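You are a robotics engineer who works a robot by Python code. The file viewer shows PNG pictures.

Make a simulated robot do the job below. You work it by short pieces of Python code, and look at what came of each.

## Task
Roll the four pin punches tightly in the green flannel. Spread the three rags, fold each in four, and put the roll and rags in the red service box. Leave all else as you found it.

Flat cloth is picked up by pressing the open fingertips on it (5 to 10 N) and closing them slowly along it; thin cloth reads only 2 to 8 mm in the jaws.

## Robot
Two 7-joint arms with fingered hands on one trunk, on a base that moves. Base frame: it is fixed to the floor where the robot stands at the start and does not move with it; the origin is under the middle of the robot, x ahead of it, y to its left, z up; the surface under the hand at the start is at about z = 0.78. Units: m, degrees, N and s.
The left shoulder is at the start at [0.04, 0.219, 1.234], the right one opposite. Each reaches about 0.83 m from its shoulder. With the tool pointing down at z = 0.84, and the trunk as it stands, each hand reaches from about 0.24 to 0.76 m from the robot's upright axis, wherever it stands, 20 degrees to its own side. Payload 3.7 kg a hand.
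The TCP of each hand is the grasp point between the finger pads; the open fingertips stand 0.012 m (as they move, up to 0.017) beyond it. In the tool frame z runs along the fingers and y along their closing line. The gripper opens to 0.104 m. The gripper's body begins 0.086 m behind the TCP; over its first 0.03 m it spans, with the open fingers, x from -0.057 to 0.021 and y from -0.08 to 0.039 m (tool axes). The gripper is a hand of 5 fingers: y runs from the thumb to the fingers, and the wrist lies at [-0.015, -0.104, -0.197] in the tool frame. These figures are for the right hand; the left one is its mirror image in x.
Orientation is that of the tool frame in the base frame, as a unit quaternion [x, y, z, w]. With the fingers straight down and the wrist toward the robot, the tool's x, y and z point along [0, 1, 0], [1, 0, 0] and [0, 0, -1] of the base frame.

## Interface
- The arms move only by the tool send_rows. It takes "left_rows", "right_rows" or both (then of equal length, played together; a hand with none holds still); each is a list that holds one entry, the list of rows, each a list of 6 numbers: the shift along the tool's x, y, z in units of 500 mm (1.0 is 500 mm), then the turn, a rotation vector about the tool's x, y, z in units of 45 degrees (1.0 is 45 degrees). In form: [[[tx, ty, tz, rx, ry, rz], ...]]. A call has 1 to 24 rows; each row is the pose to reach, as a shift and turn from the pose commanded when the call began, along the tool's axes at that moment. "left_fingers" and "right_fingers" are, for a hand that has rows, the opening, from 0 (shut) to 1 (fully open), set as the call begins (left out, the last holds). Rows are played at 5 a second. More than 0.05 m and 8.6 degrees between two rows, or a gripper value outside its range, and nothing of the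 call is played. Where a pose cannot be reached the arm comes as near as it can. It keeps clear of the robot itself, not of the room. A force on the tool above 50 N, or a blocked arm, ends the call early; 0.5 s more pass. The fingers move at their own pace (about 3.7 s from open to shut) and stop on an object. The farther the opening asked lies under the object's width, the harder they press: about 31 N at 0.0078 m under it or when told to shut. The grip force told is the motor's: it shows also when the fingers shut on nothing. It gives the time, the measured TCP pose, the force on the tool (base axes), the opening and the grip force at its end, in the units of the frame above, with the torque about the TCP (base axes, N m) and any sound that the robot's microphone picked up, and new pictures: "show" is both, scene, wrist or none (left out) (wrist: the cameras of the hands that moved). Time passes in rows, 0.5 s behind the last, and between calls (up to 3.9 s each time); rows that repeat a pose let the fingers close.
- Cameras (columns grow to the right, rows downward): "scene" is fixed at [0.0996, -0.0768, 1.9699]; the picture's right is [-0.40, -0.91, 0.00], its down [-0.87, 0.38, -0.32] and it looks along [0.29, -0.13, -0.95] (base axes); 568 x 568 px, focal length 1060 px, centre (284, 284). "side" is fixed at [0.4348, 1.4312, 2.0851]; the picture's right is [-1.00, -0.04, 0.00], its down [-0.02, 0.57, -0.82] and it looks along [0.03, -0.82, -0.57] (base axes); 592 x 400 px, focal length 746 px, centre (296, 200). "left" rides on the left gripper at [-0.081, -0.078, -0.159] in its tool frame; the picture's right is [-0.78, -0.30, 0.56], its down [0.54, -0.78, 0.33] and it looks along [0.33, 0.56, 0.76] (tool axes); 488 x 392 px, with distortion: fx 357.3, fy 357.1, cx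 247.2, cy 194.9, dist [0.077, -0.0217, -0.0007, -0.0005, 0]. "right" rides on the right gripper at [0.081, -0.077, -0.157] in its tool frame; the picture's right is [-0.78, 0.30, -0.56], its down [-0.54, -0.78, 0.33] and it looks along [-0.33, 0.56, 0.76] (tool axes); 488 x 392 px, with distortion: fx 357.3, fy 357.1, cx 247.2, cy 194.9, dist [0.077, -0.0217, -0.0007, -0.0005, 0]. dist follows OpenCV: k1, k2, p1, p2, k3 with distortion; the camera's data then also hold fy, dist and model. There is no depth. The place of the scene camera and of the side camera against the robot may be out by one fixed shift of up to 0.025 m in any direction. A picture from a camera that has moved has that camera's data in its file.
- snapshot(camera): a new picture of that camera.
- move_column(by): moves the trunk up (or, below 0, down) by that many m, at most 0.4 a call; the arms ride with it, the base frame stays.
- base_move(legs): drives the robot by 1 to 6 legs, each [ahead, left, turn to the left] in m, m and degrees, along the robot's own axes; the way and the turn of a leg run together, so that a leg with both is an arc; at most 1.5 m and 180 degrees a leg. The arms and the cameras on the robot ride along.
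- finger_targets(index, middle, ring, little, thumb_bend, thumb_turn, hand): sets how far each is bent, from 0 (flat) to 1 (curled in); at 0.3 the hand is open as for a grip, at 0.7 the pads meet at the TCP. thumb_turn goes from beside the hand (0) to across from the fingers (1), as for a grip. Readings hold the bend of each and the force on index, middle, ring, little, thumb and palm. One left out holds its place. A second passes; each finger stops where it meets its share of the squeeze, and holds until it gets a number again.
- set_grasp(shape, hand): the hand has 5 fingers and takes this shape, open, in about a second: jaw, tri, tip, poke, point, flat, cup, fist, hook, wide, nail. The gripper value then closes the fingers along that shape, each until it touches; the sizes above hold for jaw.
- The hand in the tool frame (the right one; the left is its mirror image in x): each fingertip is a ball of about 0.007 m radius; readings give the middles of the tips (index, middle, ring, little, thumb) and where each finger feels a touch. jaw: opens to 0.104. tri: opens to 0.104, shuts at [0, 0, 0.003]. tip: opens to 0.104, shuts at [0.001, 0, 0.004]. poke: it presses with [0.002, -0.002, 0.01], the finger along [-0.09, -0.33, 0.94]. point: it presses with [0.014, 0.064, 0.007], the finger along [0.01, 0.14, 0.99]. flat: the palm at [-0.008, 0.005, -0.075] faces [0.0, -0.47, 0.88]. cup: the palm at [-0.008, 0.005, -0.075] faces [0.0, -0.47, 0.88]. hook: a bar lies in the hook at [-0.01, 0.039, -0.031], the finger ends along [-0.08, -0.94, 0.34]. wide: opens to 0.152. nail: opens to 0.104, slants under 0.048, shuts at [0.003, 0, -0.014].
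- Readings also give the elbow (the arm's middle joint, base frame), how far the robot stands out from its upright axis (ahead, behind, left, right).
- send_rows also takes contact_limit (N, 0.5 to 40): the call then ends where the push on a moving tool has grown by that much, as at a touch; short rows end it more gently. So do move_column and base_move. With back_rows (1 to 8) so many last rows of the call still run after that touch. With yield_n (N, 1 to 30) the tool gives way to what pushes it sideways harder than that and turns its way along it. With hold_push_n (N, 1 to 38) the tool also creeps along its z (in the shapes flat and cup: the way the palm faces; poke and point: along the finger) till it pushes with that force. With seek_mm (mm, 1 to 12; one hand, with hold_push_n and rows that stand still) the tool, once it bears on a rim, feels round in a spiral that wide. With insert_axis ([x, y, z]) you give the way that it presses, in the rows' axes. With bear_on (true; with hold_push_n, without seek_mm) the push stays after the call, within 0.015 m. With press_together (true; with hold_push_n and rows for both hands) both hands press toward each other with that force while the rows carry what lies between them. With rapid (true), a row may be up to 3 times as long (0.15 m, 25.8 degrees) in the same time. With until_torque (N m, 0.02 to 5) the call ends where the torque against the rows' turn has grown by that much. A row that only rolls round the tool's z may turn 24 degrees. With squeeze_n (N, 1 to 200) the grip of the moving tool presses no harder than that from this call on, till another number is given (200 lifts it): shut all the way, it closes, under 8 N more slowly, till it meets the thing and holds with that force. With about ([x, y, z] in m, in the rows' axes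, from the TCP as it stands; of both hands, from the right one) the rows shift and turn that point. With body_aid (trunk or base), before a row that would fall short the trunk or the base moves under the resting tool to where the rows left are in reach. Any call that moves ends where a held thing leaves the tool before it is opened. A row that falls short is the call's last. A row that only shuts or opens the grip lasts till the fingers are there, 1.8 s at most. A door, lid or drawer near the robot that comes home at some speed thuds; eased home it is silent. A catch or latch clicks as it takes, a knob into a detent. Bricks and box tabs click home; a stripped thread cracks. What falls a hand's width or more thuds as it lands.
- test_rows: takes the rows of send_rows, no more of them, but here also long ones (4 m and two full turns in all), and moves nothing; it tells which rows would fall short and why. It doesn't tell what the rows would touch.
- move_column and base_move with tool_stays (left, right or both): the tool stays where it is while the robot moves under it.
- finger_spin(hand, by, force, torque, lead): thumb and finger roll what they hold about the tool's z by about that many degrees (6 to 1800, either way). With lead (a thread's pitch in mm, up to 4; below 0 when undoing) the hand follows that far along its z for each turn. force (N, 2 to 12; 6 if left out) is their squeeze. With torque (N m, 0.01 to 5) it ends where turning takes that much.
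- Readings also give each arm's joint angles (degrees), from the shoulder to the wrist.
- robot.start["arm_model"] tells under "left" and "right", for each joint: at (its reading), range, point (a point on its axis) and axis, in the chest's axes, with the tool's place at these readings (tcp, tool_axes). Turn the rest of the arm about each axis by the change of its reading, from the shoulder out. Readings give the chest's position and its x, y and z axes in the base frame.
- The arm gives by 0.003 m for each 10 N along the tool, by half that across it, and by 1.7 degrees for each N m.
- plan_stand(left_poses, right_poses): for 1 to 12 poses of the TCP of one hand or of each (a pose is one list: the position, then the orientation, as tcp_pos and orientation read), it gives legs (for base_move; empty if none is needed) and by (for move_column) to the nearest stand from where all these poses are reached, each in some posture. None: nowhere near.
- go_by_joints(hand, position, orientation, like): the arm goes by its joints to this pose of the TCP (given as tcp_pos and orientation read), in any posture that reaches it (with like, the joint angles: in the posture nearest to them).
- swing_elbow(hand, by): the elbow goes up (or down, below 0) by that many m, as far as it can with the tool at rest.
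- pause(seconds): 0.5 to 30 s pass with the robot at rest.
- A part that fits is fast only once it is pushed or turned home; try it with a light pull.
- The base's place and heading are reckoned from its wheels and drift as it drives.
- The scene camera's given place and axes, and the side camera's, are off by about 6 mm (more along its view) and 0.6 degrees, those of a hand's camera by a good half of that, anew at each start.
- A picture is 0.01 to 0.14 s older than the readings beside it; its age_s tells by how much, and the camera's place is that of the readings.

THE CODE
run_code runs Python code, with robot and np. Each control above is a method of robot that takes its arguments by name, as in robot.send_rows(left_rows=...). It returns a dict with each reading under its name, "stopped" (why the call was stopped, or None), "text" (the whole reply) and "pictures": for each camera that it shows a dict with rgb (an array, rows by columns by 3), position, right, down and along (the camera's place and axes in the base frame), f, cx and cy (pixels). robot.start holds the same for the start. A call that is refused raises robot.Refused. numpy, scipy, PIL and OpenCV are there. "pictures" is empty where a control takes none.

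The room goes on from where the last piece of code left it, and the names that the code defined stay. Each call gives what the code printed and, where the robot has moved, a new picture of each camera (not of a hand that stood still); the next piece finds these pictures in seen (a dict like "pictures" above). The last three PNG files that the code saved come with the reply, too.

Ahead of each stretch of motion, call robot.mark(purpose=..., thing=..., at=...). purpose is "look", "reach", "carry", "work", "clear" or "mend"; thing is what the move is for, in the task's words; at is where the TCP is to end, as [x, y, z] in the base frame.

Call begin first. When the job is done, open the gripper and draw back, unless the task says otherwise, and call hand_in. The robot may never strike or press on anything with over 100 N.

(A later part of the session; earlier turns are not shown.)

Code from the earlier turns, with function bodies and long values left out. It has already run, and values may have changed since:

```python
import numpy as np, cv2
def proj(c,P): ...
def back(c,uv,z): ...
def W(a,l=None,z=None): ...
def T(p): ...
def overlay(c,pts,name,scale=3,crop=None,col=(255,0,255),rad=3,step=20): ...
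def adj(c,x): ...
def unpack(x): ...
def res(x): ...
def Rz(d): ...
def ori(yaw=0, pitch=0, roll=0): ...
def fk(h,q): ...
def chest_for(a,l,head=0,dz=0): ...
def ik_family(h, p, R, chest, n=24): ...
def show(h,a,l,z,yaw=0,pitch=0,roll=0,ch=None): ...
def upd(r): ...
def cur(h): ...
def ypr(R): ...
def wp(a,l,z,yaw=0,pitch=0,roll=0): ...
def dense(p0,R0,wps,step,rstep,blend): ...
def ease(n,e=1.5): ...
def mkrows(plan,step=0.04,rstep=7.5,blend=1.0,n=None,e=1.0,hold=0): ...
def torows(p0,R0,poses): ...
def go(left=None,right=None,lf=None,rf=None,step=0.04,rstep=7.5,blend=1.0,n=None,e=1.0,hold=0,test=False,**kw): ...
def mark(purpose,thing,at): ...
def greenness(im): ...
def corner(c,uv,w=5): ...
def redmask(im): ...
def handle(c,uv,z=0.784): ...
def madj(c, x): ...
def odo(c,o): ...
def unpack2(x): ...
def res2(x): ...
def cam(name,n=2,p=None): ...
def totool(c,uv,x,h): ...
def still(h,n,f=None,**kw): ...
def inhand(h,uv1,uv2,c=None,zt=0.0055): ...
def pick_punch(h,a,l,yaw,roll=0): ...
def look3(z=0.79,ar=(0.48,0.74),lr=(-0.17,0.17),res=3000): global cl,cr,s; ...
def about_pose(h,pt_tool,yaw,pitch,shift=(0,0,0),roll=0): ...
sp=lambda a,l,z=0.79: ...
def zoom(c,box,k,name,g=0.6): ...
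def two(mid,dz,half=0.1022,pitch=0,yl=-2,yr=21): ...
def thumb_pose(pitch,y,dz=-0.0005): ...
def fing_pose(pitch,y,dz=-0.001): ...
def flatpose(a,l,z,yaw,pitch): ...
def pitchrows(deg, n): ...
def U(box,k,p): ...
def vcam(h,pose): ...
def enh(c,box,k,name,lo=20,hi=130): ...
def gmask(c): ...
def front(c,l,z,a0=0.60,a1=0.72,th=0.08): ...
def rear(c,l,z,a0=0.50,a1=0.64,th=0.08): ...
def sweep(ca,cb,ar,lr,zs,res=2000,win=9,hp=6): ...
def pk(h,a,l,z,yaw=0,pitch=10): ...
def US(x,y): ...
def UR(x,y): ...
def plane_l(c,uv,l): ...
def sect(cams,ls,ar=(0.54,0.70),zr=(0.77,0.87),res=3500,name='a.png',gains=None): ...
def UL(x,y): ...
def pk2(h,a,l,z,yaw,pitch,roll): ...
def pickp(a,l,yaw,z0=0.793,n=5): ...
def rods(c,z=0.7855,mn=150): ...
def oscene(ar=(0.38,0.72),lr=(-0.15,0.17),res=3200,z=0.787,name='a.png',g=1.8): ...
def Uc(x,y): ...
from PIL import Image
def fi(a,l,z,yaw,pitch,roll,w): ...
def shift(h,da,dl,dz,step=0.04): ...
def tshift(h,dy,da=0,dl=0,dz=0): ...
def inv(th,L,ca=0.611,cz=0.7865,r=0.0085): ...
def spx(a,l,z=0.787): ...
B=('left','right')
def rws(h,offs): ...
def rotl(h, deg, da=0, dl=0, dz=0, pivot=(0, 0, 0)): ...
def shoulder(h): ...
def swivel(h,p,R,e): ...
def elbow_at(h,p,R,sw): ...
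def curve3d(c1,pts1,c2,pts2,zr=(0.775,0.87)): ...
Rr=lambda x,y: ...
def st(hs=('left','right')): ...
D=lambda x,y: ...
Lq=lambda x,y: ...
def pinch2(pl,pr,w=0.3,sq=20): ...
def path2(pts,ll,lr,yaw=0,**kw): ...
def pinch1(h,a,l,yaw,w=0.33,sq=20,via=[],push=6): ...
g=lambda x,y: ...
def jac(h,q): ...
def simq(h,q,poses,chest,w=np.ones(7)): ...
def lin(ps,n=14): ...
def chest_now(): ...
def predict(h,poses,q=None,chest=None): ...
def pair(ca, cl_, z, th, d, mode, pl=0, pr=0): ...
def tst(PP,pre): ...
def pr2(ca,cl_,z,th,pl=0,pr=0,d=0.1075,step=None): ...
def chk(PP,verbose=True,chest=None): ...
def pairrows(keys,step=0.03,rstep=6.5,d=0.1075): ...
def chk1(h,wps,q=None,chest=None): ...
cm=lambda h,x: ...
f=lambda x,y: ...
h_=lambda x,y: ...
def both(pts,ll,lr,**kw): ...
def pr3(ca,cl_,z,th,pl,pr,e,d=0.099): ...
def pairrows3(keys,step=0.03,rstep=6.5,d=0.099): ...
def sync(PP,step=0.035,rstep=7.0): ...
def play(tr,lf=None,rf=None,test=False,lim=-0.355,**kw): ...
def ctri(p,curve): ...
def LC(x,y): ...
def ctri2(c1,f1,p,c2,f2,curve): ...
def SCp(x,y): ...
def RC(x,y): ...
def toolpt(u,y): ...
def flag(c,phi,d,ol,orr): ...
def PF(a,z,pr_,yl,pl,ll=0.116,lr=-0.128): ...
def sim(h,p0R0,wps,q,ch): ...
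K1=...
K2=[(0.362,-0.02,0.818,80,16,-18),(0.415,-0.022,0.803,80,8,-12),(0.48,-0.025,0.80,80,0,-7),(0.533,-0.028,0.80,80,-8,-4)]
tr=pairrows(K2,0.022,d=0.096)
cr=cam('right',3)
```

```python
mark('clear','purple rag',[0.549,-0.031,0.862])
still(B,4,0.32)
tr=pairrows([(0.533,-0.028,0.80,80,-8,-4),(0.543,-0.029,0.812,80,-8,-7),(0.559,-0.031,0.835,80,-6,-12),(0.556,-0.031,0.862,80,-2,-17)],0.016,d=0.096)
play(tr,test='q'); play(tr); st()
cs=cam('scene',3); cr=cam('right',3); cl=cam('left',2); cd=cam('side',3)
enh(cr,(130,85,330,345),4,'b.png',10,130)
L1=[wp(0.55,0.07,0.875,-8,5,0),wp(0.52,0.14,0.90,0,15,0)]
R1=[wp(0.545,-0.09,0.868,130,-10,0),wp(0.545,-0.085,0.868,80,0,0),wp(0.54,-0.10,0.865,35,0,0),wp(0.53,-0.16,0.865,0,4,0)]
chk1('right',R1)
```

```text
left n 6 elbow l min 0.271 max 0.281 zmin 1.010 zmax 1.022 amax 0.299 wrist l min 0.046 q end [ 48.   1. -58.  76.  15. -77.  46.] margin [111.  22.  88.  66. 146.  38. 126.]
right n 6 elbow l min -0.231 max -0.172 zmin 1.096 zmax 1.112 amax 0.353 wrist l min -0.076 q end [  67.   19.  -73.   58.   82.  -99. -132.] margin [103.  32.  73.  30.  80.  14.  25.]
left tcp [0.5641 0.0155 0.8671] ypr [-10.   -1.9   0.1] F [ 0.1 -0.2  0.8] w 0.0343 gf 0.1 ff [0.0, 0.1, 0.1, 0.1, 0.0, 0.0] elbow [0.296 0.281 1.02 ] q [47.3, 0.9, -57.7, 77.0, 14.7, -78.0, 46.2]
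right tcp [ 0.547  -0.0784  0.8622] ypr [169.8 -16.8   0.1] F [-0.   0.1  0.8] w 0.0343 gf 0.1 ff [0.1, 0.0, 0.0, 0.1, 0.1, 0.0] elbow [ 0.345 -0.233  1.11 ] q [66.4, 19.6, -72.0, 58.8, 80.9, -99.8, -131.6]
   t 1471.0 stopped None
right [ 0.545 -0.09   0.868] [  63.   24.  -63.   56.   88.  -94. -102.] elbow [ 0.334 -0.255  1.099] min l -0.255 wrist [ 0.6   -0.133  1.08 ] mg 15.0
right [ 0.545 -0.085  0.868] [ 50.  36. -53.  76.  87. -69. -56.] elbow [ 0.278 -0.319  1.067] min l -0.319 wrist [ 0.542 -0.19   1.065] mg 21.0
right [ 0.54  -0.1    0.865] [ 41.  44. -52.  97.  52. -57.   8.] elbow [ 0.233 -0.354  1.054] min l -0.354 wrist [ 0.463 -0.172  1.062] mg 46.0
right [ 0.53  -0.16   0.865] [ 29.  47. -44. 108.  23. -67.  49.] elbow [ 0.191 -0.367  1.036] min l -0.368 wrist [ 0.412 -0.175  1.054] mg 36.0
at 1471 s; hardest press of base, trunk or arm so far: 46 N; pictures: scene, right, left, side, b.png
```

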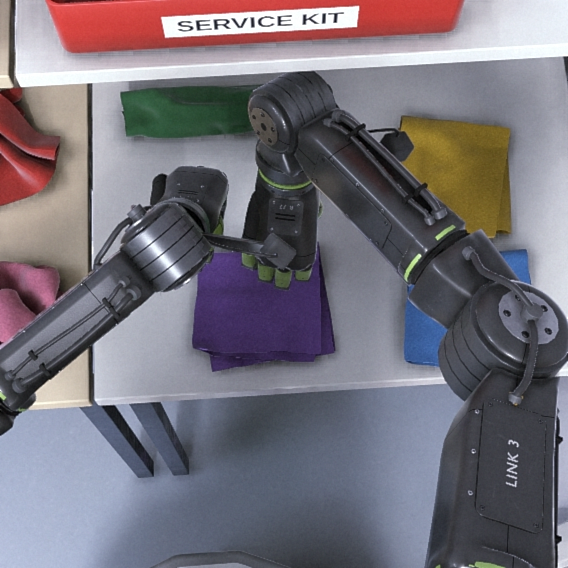

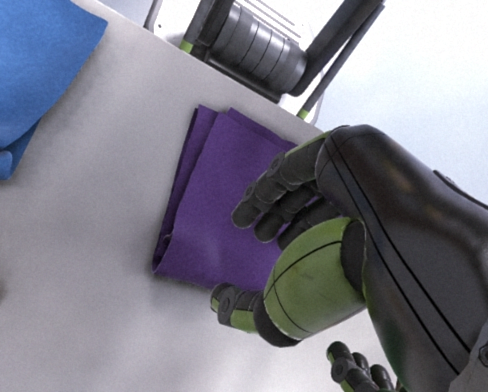

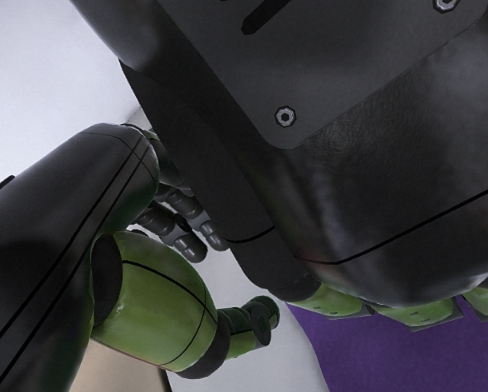

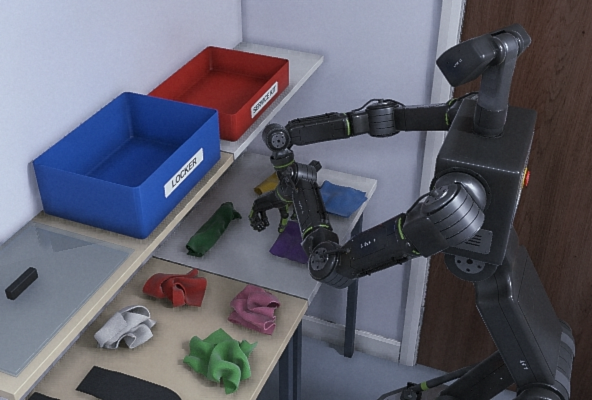

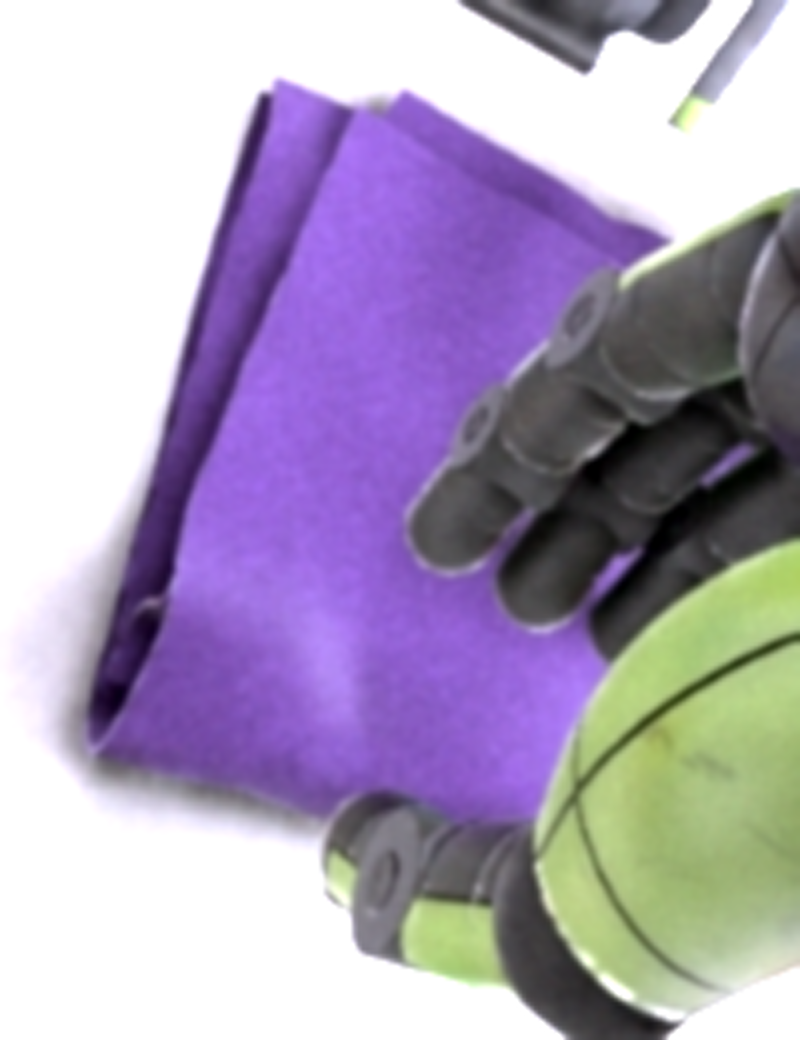

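```python
PP=[(wp(0.55,0.07,0.875,-8,4,0),wp(0.535,-0.09,0.866,135,-11,0)),(wp(0.535,0.11,0.885,-4,9,0),wp(0.54,-0.09,0.866,85,-2,0))]
tr=sync(PP,0.03,7); play(tr,test='q')
mark('clear','purple rag',[0.54,-0.09,0.866])
play(tr); st()
upd(robot.swing_elbow(hand='right',by=-0.07)); st('right')
R1=[wp(0.54,-0.11,0.865,40,0,0),wp(0.53,-0.19,0.865,0,4,0)]
chk1('right',R1)
```

```text
left n 14 elbow l min 0.285 max 0.375 zmin 0.991 zmax 1.018 amax 0.296 wrist l min 0.052 q end [ 38.  18. -56. 103.   5. -80.  54.] margin [104.  25.  89.  41. 150.  35. 118.]
right n 14 elbow l min -0.317 max -0.232 zmin 1.070 zmax 1.109 amax 0.346 wrist l min -0.188 q end [ 52.  36. -54.  74.  88. -72. -60.] margin [104.  43.  76.  55.  75.  15.  42.]
left tcp [0.5352 0.1094 0.8847] ypr [-4.   8.8  0.1] F [ 0.4 -0.2  0.6] w 0.0343 gf 0.1 ff [0.0, 0.1, 0.0, 0.0, 0.0, 0.0] elbow [0.25  0.375 0.992] q [37.9, 18.3, -56.4, 103.0, 5.1, -80.4, 54.1]
right tcp [ 0.5404 -0.0895  0.866 ] ypr [85.2 -1.9  0. ] F [0.2 0.2 1.1] w 0.0343 gf 0.0 ff [0.0, 0.1, 0.0, 0.0, 0.0, 0.1] elbow [ 0.282 -0.32   1.074] q [52.4, 36.2, -55.5, 74.8, 88.7, -71.7, -59.7]
   t 1474.6 stopped None
right tcp [ 0.5401 -0.089   0.8659] ypr [85.2 -1.8  0.1] F [0.1 0.4 0.9] w 0.0343 gf 0.0 ff [0.1, 0.0, 0.0, 0.0, 0.0, 0.1] elbow [ 0.266 -0.257  1.007] q [39.1, 21.9, -22.9, 74.9, 64.6, -91.1, -64.3]
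   t 1475.9 stopped None
right [ 0.54  -0.11   0.865] [ 24.  23. -15.  95.  42. -78. -21.] elbow [ 0.203 -0.264  0.966] min l -0.267 wrist [ 0.47  -0.189  1.062] mg 24.0
right [ 0.53  -0.19   0.865] [ 12.  20.  -4. 108.  15. -77.  11.] elbow [ 0.147 -0.253  0.938] min l -0.266 wrist [ 0.412 -0.205  1.054] mg 36.0
at 1476 s; hardest press of base, trunk or arm so far: 46 N; pictures: scene, right, left, side
```

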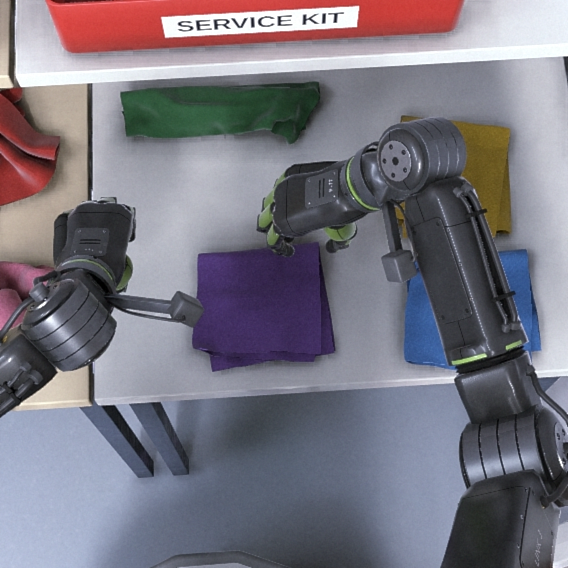

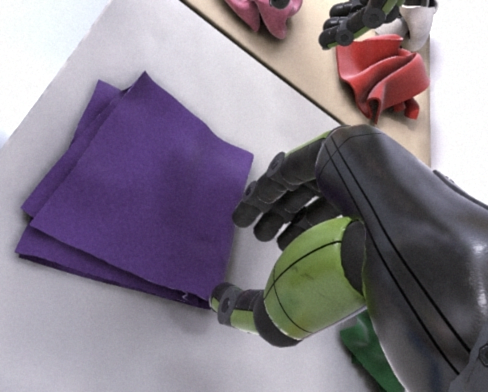

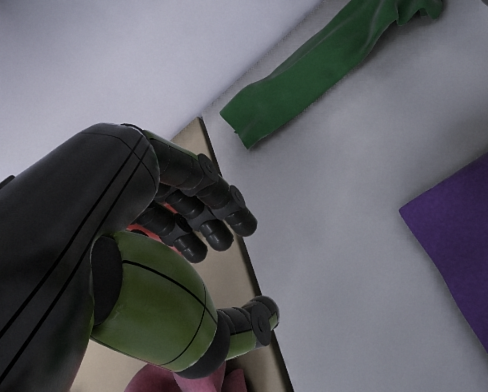

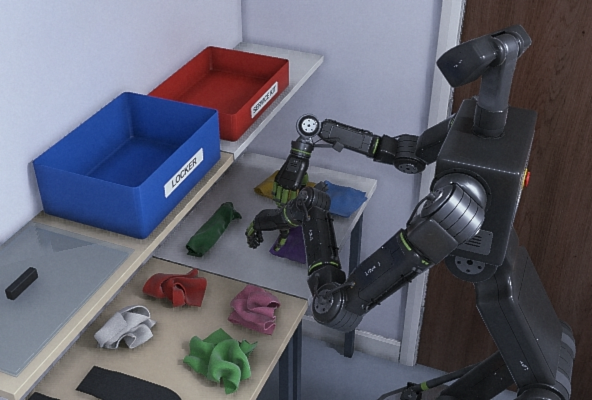

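```python
cd=cam('side',8); cs=cam('scene',4)
enh(cd,(140,35,310,150),6,'a.png',10,170)
im=np.array(Image.open('a.png'))
def box(z,a0,a1,l0,l1,c):
    P=[(a0,l0),(a1,l0),(a1,l1),(a0,l1)]
    u=[((proj(cd,W(a,l,z))[0]-[140,35]+0.5)*6).astype(int) for a,l in P]
    for i in range(4): cv2.line(im,tuple(int(x) for x in u[i]),tuple(int(x) for x in u[(i+1)%4]),c,1)
box(1.245,0.615,0.85,0.115,-0.22,(255,255,0)); box(1.17,0.615,0.85,0.115,-0.22,(0,255,255))
Image.fromarray(im).save('a.png')
oscene((0.38,0.76),(-0.40,0.10),2000,z=0.783,name='b.png',g=2.0)
for u in [(65,52),(457,30),(50,0),(465,0)]:
    print(u,T(back(cs,u,1.17)).round(3),T(back(cs,u,1.2)).round(3))
```

```text
(65, 52) [0.615 0.115 1.17 ] [0.597 0.109 1.2  ]
(457, 30) [ 0.615 -0.22   1.17 ] [ 0.596 -0.213  1.2  ]
(50, 0) [0.667 0.128 1.17 ] [0.647 0.121 1.2  ]
(465, 0) [ 0.644 -0.23   1.17 ] [ 0.624 -0.223  1.2  ]
at 1476 s; hardest press of base, trunk or arm so far: 46 N; pictures: a.png, b.png
```

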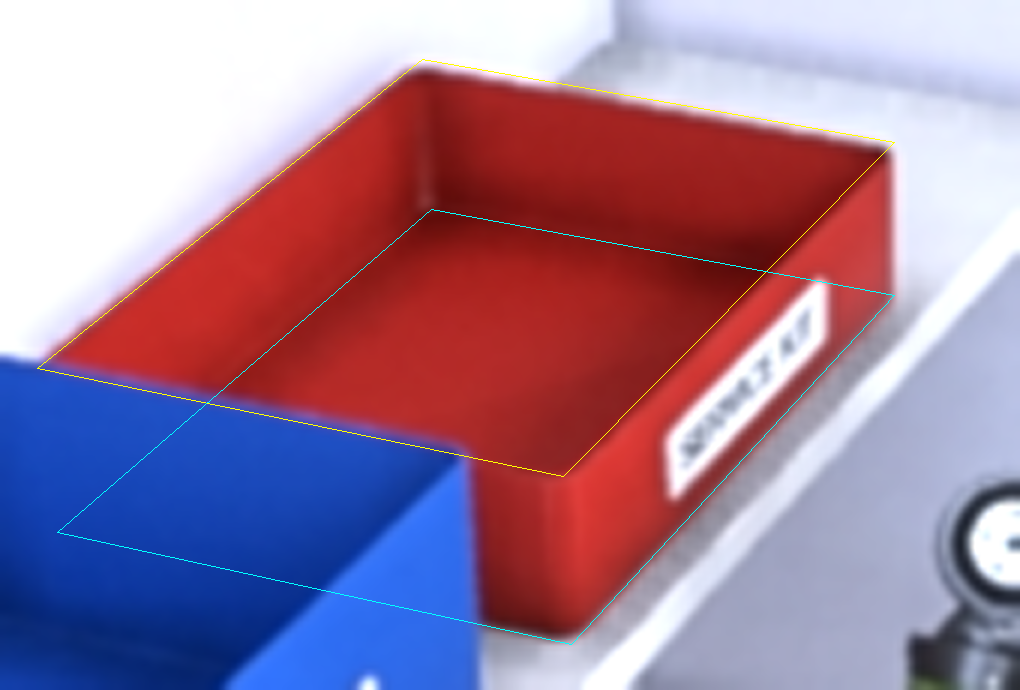

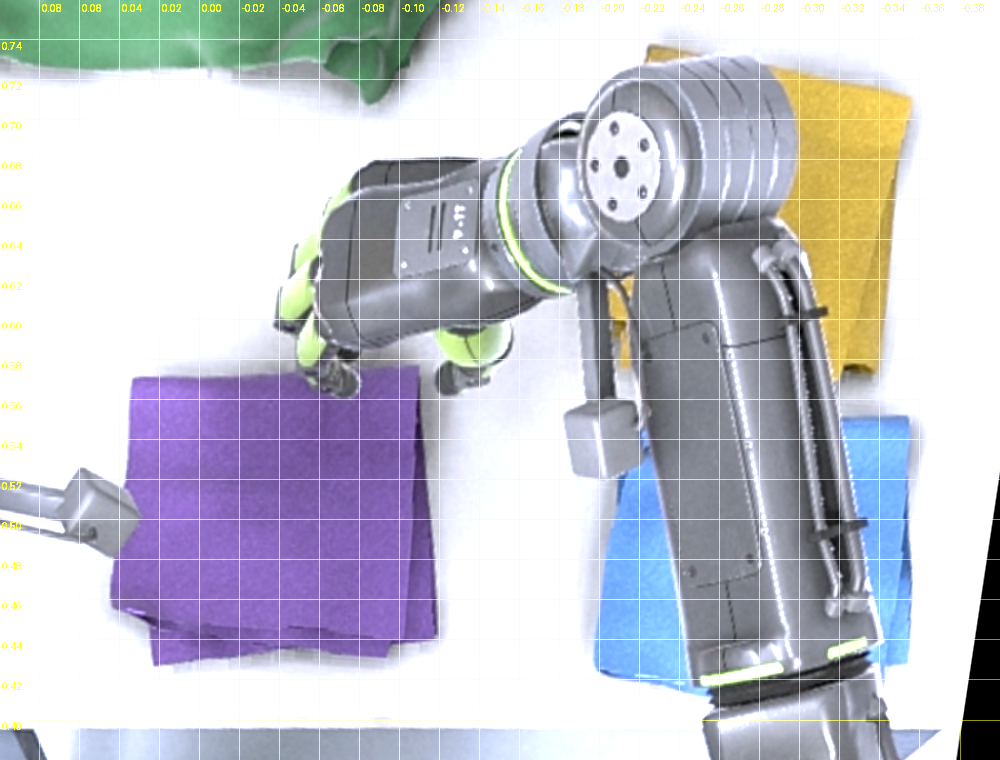

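```python
R0=[wp(0.548,-0.06,0.86,40,0,0),wp(0.554,-0.034,0.83,2,-2,0),wp(0.554,-0.034,0.795,2,-3,0)]
R1=[wp(0.548,-0.034,0.84,2,3,0),wp(0.52,-0.02,0.93,2,14,0),wp(0.52,0.0,1.10,2,26,0),wp(0.535,0.025,1.27,0,34,0),wp(0.60,0.03,1.278,0,30,0),wp(0.68,0.03,1.26,0,22,0),wp(0.735,0.03,1.215,0,16,0),wp(0.748,0.03,1.19,0,12,0)]
chk1('right',R0+R1)
```

```text
right [ 0.548 -0.06   0.86 ] [ 26.  17. -19.  93.  37. -77. -17.] elbow [ 0.217 -0.234  0.962] min l -0.256 wrist [ 0.478 -0.139  1.057] mg 24.0
right [ 0.554 -0.034  0.83 ] [ 22.   4. -21.  93.  -0. -79.  20.] elbow [ 0.2  -0.16  0.94] min l -0.234 wrist [ 0.457 -0.052  1.031] mg 27.0
right [ 0.554 -0.034  0.795] [ 21.   4. -21.  87.  -1. -74.  21.] elbow [ 0.194 -0.16   0.937] min l -0.160 wrist [ 0.461 -0.052  0.997] mg 27.0
right [ 0.548 -0.034  0.84 ] [ 19.   5. -21.  98.  -3. -76.  22.] elbow [ 0.182 -0.166  0.932] min l -0.166 wrist [ 0.434 -0.053  1.032] mg 27.0
right [ 0.52 -0.02  0.93] [ 16.   5. -24. 117. -10. -83.  23.] elbow [ 0.167 -0.164  0.926] min l -0.166 wrist [ 0.371 -0.04   1.096] mg 27.0
right [ 0.52 -0.    1.1 ] [  33.   -2.  -26.  128.  -14. -101.   19.] elbow [ 0.251 -0.124  0.971] min l -0.164 wrist [ 0.34  -0.021  1.231] mg 14.0
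right [0.535 0.025 1.27 ] [  61.  -12.  -24.  118.  -17. -113.   16.] elbow [ 0.341 -0.072  1.093] min l -0.124 wrist [0.338 0.01  1.375] mg 2.0
right [0.6   0.03  1.278] [  67.  -12.  -19.  101.  -13. -104.   16.] elbow [ 0.353 -0.07   1.122] min l -0.072 wrist [0.411 0.015 1.397] mg 2.0
right [0.68 0.03 1.26] [ 75. -12. -14.  75.  -9. -94.  17.] elbow [ 0.365 -0.071  1.163] min l -0.071 wrist [0.509 0.015 1.404] mg 11.0
right [0.735 0.03  1.215] [ 80. -12. -11.  54.  -6. -83.  17.] elbow [ 0.369 -0.072  1.191] min l -0.072 wrist [0.58  0.015 1.376] mg 11.0
right [0.748 0.03  1.19 ] [ 83. -13. -10.  43.  -5. -79.  17.] elbow [ 0.37  -0.071  1.207] min l -0.072 wrist [0.605 0.015 1.361] mg 10.0
at 1476 s; hardest press of base, trunk or arm so far: 46 N; pictures: none, as the robot has not moved
```

```python
R0=[wp(0.548,-0.06,0.86,40,0,0),wp(0.555,-0.034,0.83,2,-2,0),wp(0.555,-0.034,0.797,2,-3,0)+(0.012,)]
mark('reach','purple rag',[0.555,-0.034,0.79])
go(right=R0,left=[wp(0.53,0.17,0.90,0,14,0)],rf=0.45,step=0.03); st()
still('right',5,None,hold_push_n=5); st('right')
cr=cam('right',3); enh(cr,(60,130,340,392),3,'a.png',10,130)
```

```text
left tcp [0.5302 0.171  0.8996] ypr [ 0.1 14.3 -0.2] F [ 0.2 -0.   0.4] w 0.0343 gf 0.0 ff [0.1, 0.1, 0.1, 0.0, 0.0, 0.1] elbow [0.223 0.426 0.995] q [33.9, 27.9, -53.8, 112.0, 1.6, -78.8, 57.8]
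right tcp [ 0.5554 -0.0346  0.7971] ypr [ 1.9 -2.8  0. ] F [-0.1  0.5  0.8] w 0.0468 gf 0.0 ff [0.0, 0.0, 0.1, 0.0, 0.1, 0.0] elbow [ 0.214 -0.207  0.954] q [25.8, 12.9, -33.5, 87.9, 6.6, -73.5, 32.5]
   t 1479.9 stopped None
right tcp [ 0.5551 -0.0348  0.7915] ypr [ 1.9 -2.9 -0.1] F [-0.1  0.4  1. ] w 0.0468 gf 0.1 ff [0.1, 0.0, 0.0, 0.0, 0.1, 0.0] elbow [ 0.213 -0.206  0.953] q [25.6, 12.8, -33.6, 87.1, 6.4, -72.5, 32.6]
   t 1481.3 stopped None
at 1481 s; hardest press of base, trunk or arm so far: 46 N; pictures: scene, right, left, side, a.png
```

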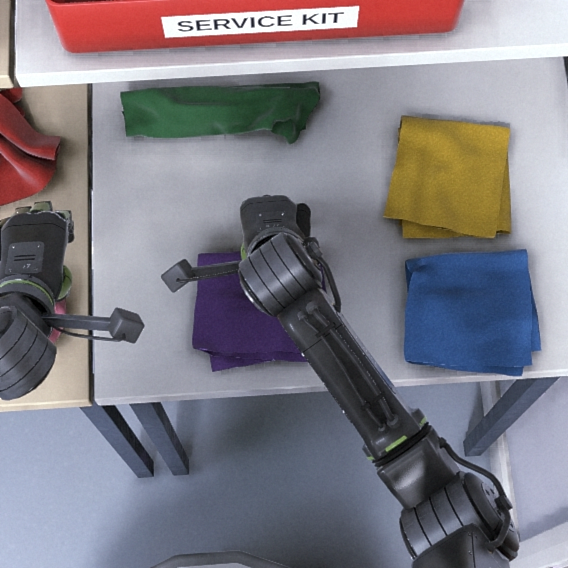

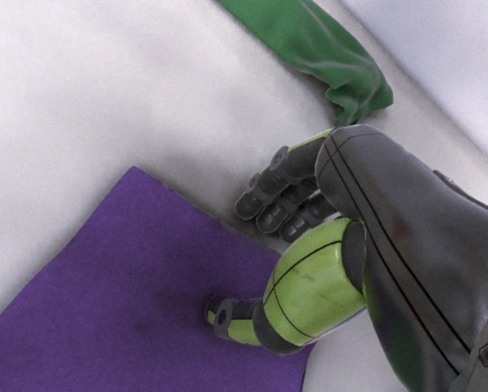

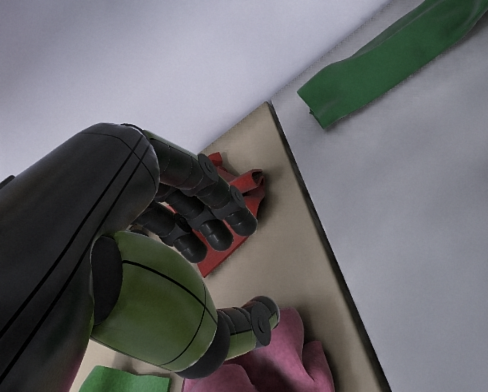

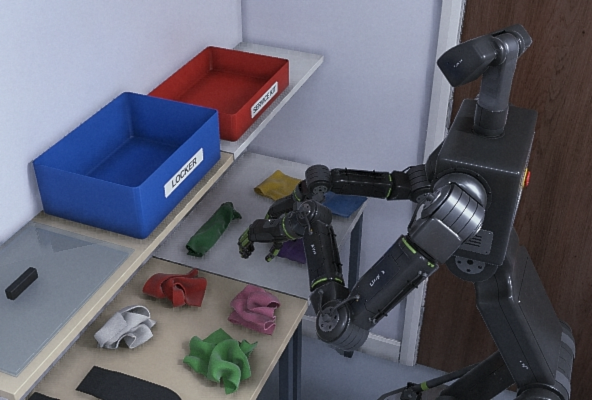

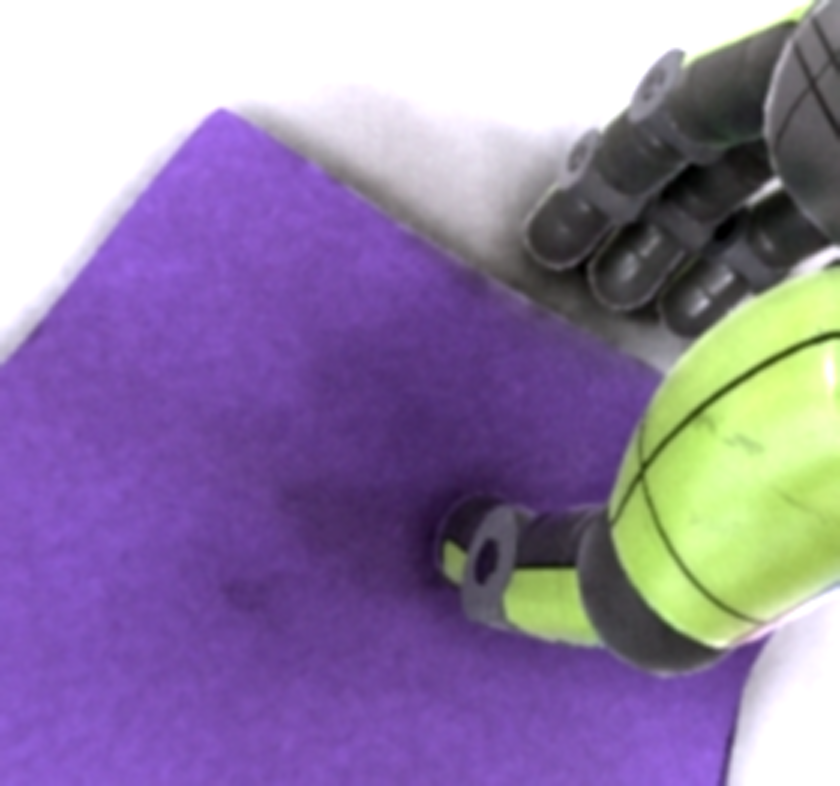

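```python
still('right',3,None,hold_push_n=5); st('right')
still('right',11,0.0,hold_push_n=5,squeeze_n=21); st('right')
cr=cam('right',3); enh(cr,(60,130,340,392),3,'a.png',10,130)
cd=cam('side',4); enh(cd,(230,205,330,285),9,'b.png',10,130)
cs=cam('scene',3); oscene((0.40,0.62),(-0.16,0.08),3600,z=0.783,name='c.png',g=2.0)
```

```text
right tcp [ 0.5555 -0.0345  0.7896] ypr [ 1.9 -2.7 -0. ] F [-0.2 -0.2  4.8] w 0.0468 gf 0.1 ff [2.3, 0.5, 0.0, 0.0, 0.0, 0.1] elbow [ 0.212 -0.206  0.953] q [25.5, 12.7, -33.6, 86.8, 6.2, -72.0, 32.7]
   t 1482.2 stopped None
right tcp [ 0.5556 -0.0346  0.7906] ypr [ 1.9 -2.8  0. ] F [-0.2 -0.5  5.2] w 0.0 gf 21.1 ff [0.1, 0.0, 0.0, 0.1, 0.1, 0.0] elbow [ 0.213 -0.206  0.953] q [25.6, 12.7, -33.6, 86.8, 6.4, -72.3, 32.5]
   t 1486.9 stopped None
at 1487 s; hardest press of base, trunk or arm so far: 46 N; pictures: scene, right, side, a.png, b.png, c.png
```

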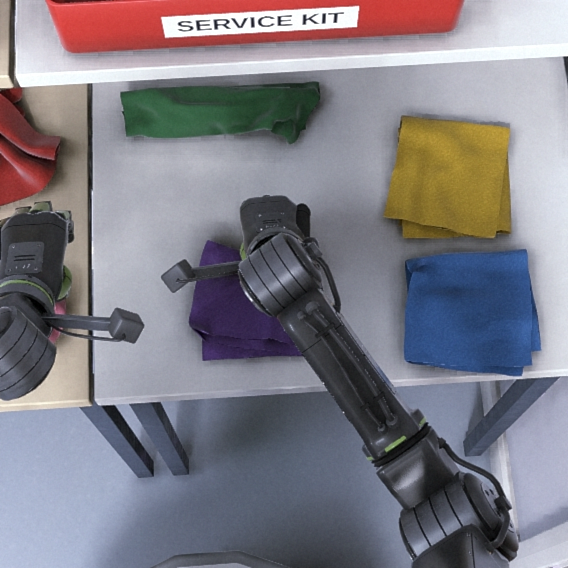

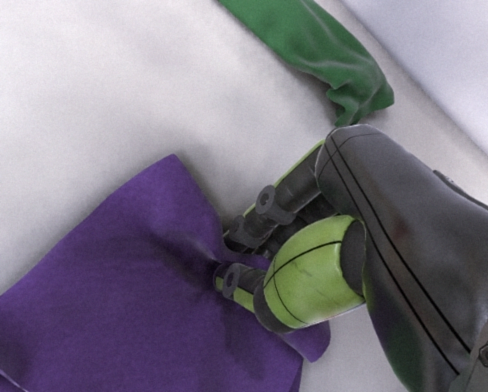

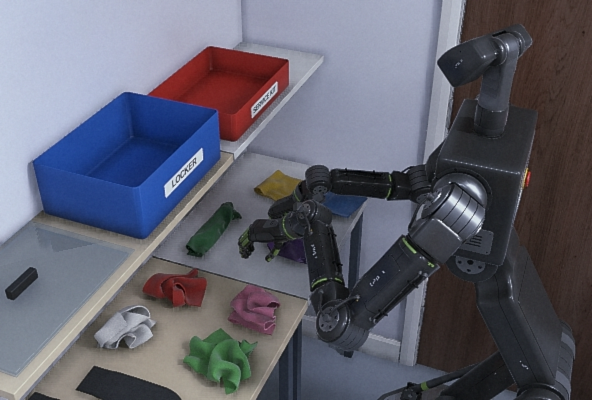

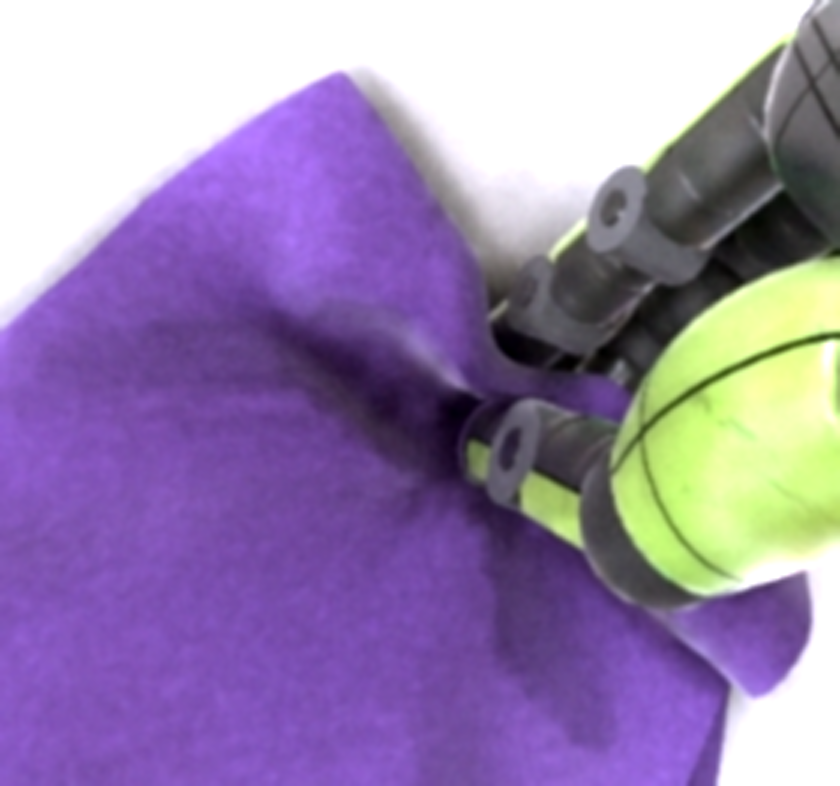

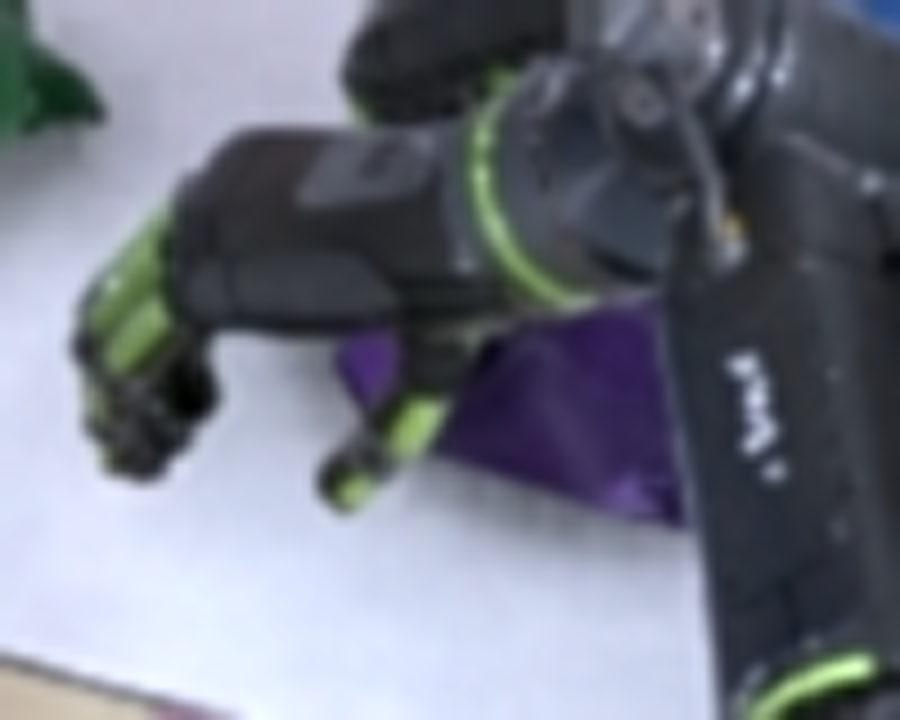

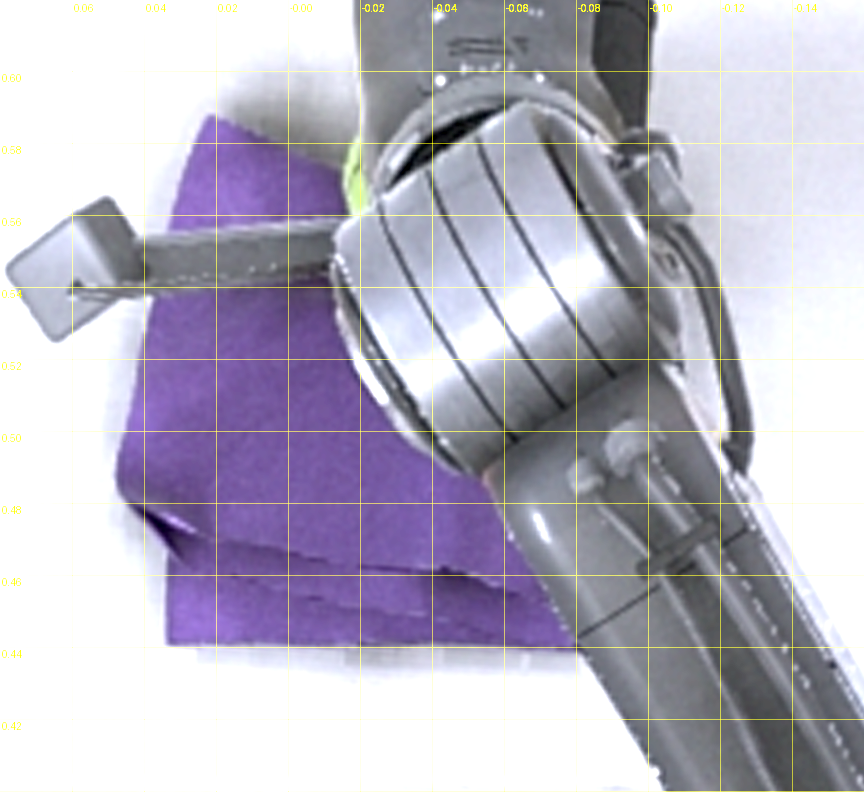

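```python
mark('carry','purple rag',[0.748,0.03,1.19])
go(right=[wp(0.548,-0.034,0.835,2,3,0),wp(0.525,-0.025,0.925,2,14,0)],left=[wp(0.51,0.24,0.92,5,16,0)],step=0.022); st()
cr=cam('right',3); enh(cr,(60,130,380,392),3,'a.png',10,130)
cl=cam('left',3)
cd=cam('side',4); enh(cd,(250,180,350,285),9,'b.png',10,130)
cs=cam('scene',3)
```

```text
left tcp [0.5095 0.2393 0.9199] ypr [ 4.9 15.8 -0.2] F [0.  0.  0.5] w 0.0343 gf 0.1 ff [0.0, 0.0, 0.0, 0.0, 0.0, 0.0] elbow [0.192 0.476 1.011] q [30.0, 38.4, -48.9, 121.3, 3.2, -80.4, 60.7]
right tcp [ 0.5243 -0.0247  0.9233] ypr [ 1.9 13.8 -0.1] F [-0.   0.3  0.6] w 0.0 gf 21.1 ff [0.0, 0.1, 0.1, 0.0, 0.1, 0.1] elbow [ 0.191 -0.223  0.946] q [21.4, 15.7, -33.6, 116.3, -3.8, -83.1, 36.2]
   t 1489.6 stopped None
at 1490 s; hardest press of base, trunk or arm so far: 46 N; pictures: scene, right, left, side, a.png, b.png
```

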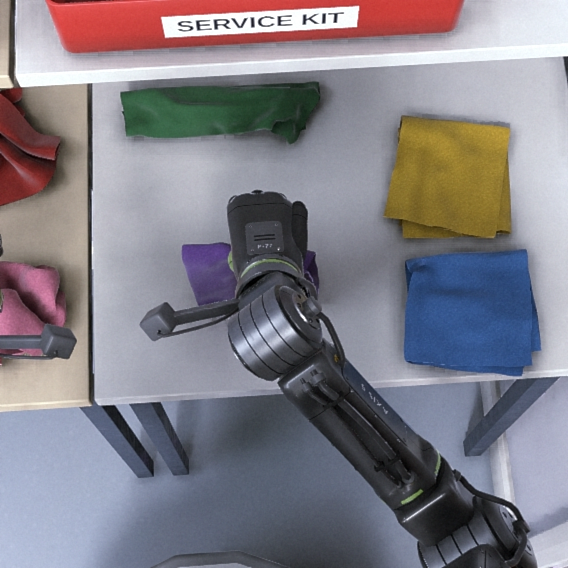

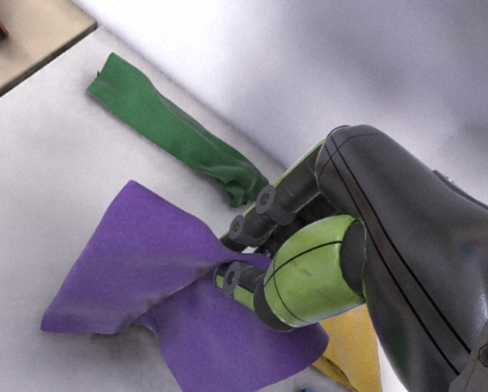

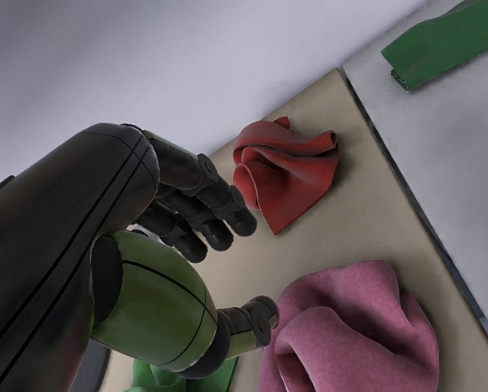

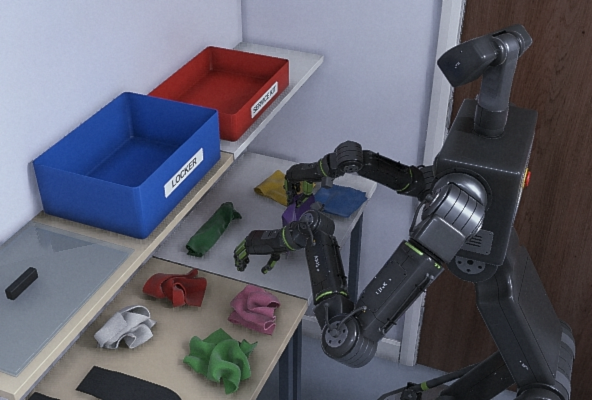

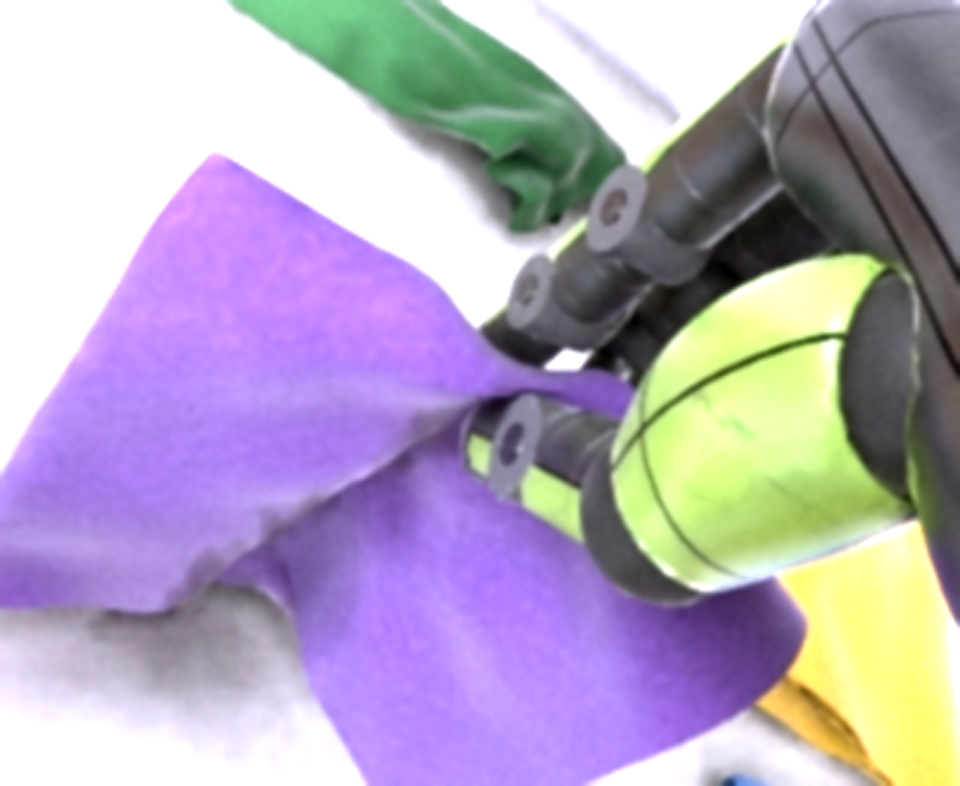

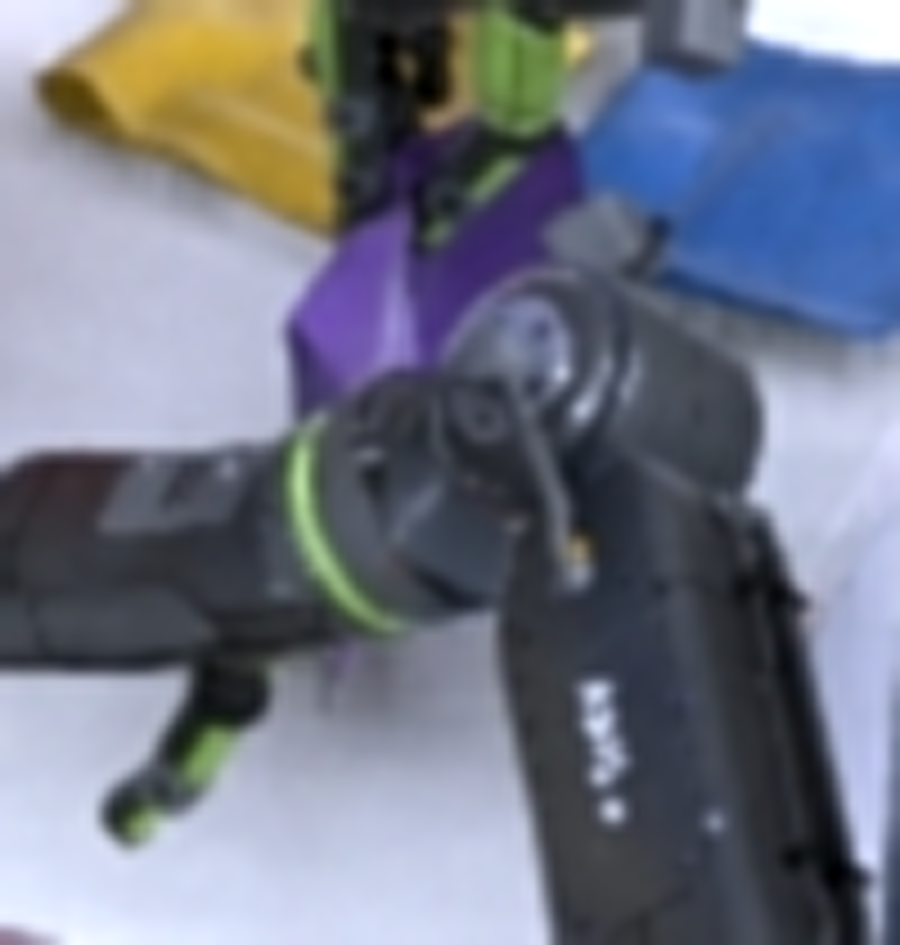

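```python
st('right'); st('left')
from PIL import Image
for nm in ('scene','side','right'):
    r=robot.snapshot(camera=nm)
    Image.fromarray(r['pictures'][nm]['rgb']).resize((r['pictures'][nm]['rgb'].shape[1]*2,r['pictures'][nm]['rgb'].shape[0]*2),Image.LANCZOS).save(f'v_{nm}.png')
```

```text
right tcp [ 0.5243 -0.0247  0.9233] ypr [ 1.9 13.8 -0.1] F [-0.   0.3  0.6] w 0.0 gf 21.1 ff [0.0, 0.1, 0.1, 0.0, 0.1, 0.1] elbow [ 0.191 -0.223  0.946] q [21.4, 15.7, -33.6, 116.3, -3.8, -83.1, 36.2]
   t 1489.6 stopped None
left tcp [0.5095 0.2393 0.9199] ypr [ 4.9 15.8 -0.2] F [0.  0.  0.5] w 0.0343 gf 0.1 ff [0.0, 0.0, 0.0, 0.0, 0.0, 0.0] elbow [0.192 0.476 1.011] q [30.0, 38.4, -48.9, 121.3, 3.2, -80.4, 60.7]
   t 1489.6 stopped None
at 1490 s; hardest press of base, trunk or arm so far: 46 N; pictures: v_scene.png, v_side.png, v_right.png
```

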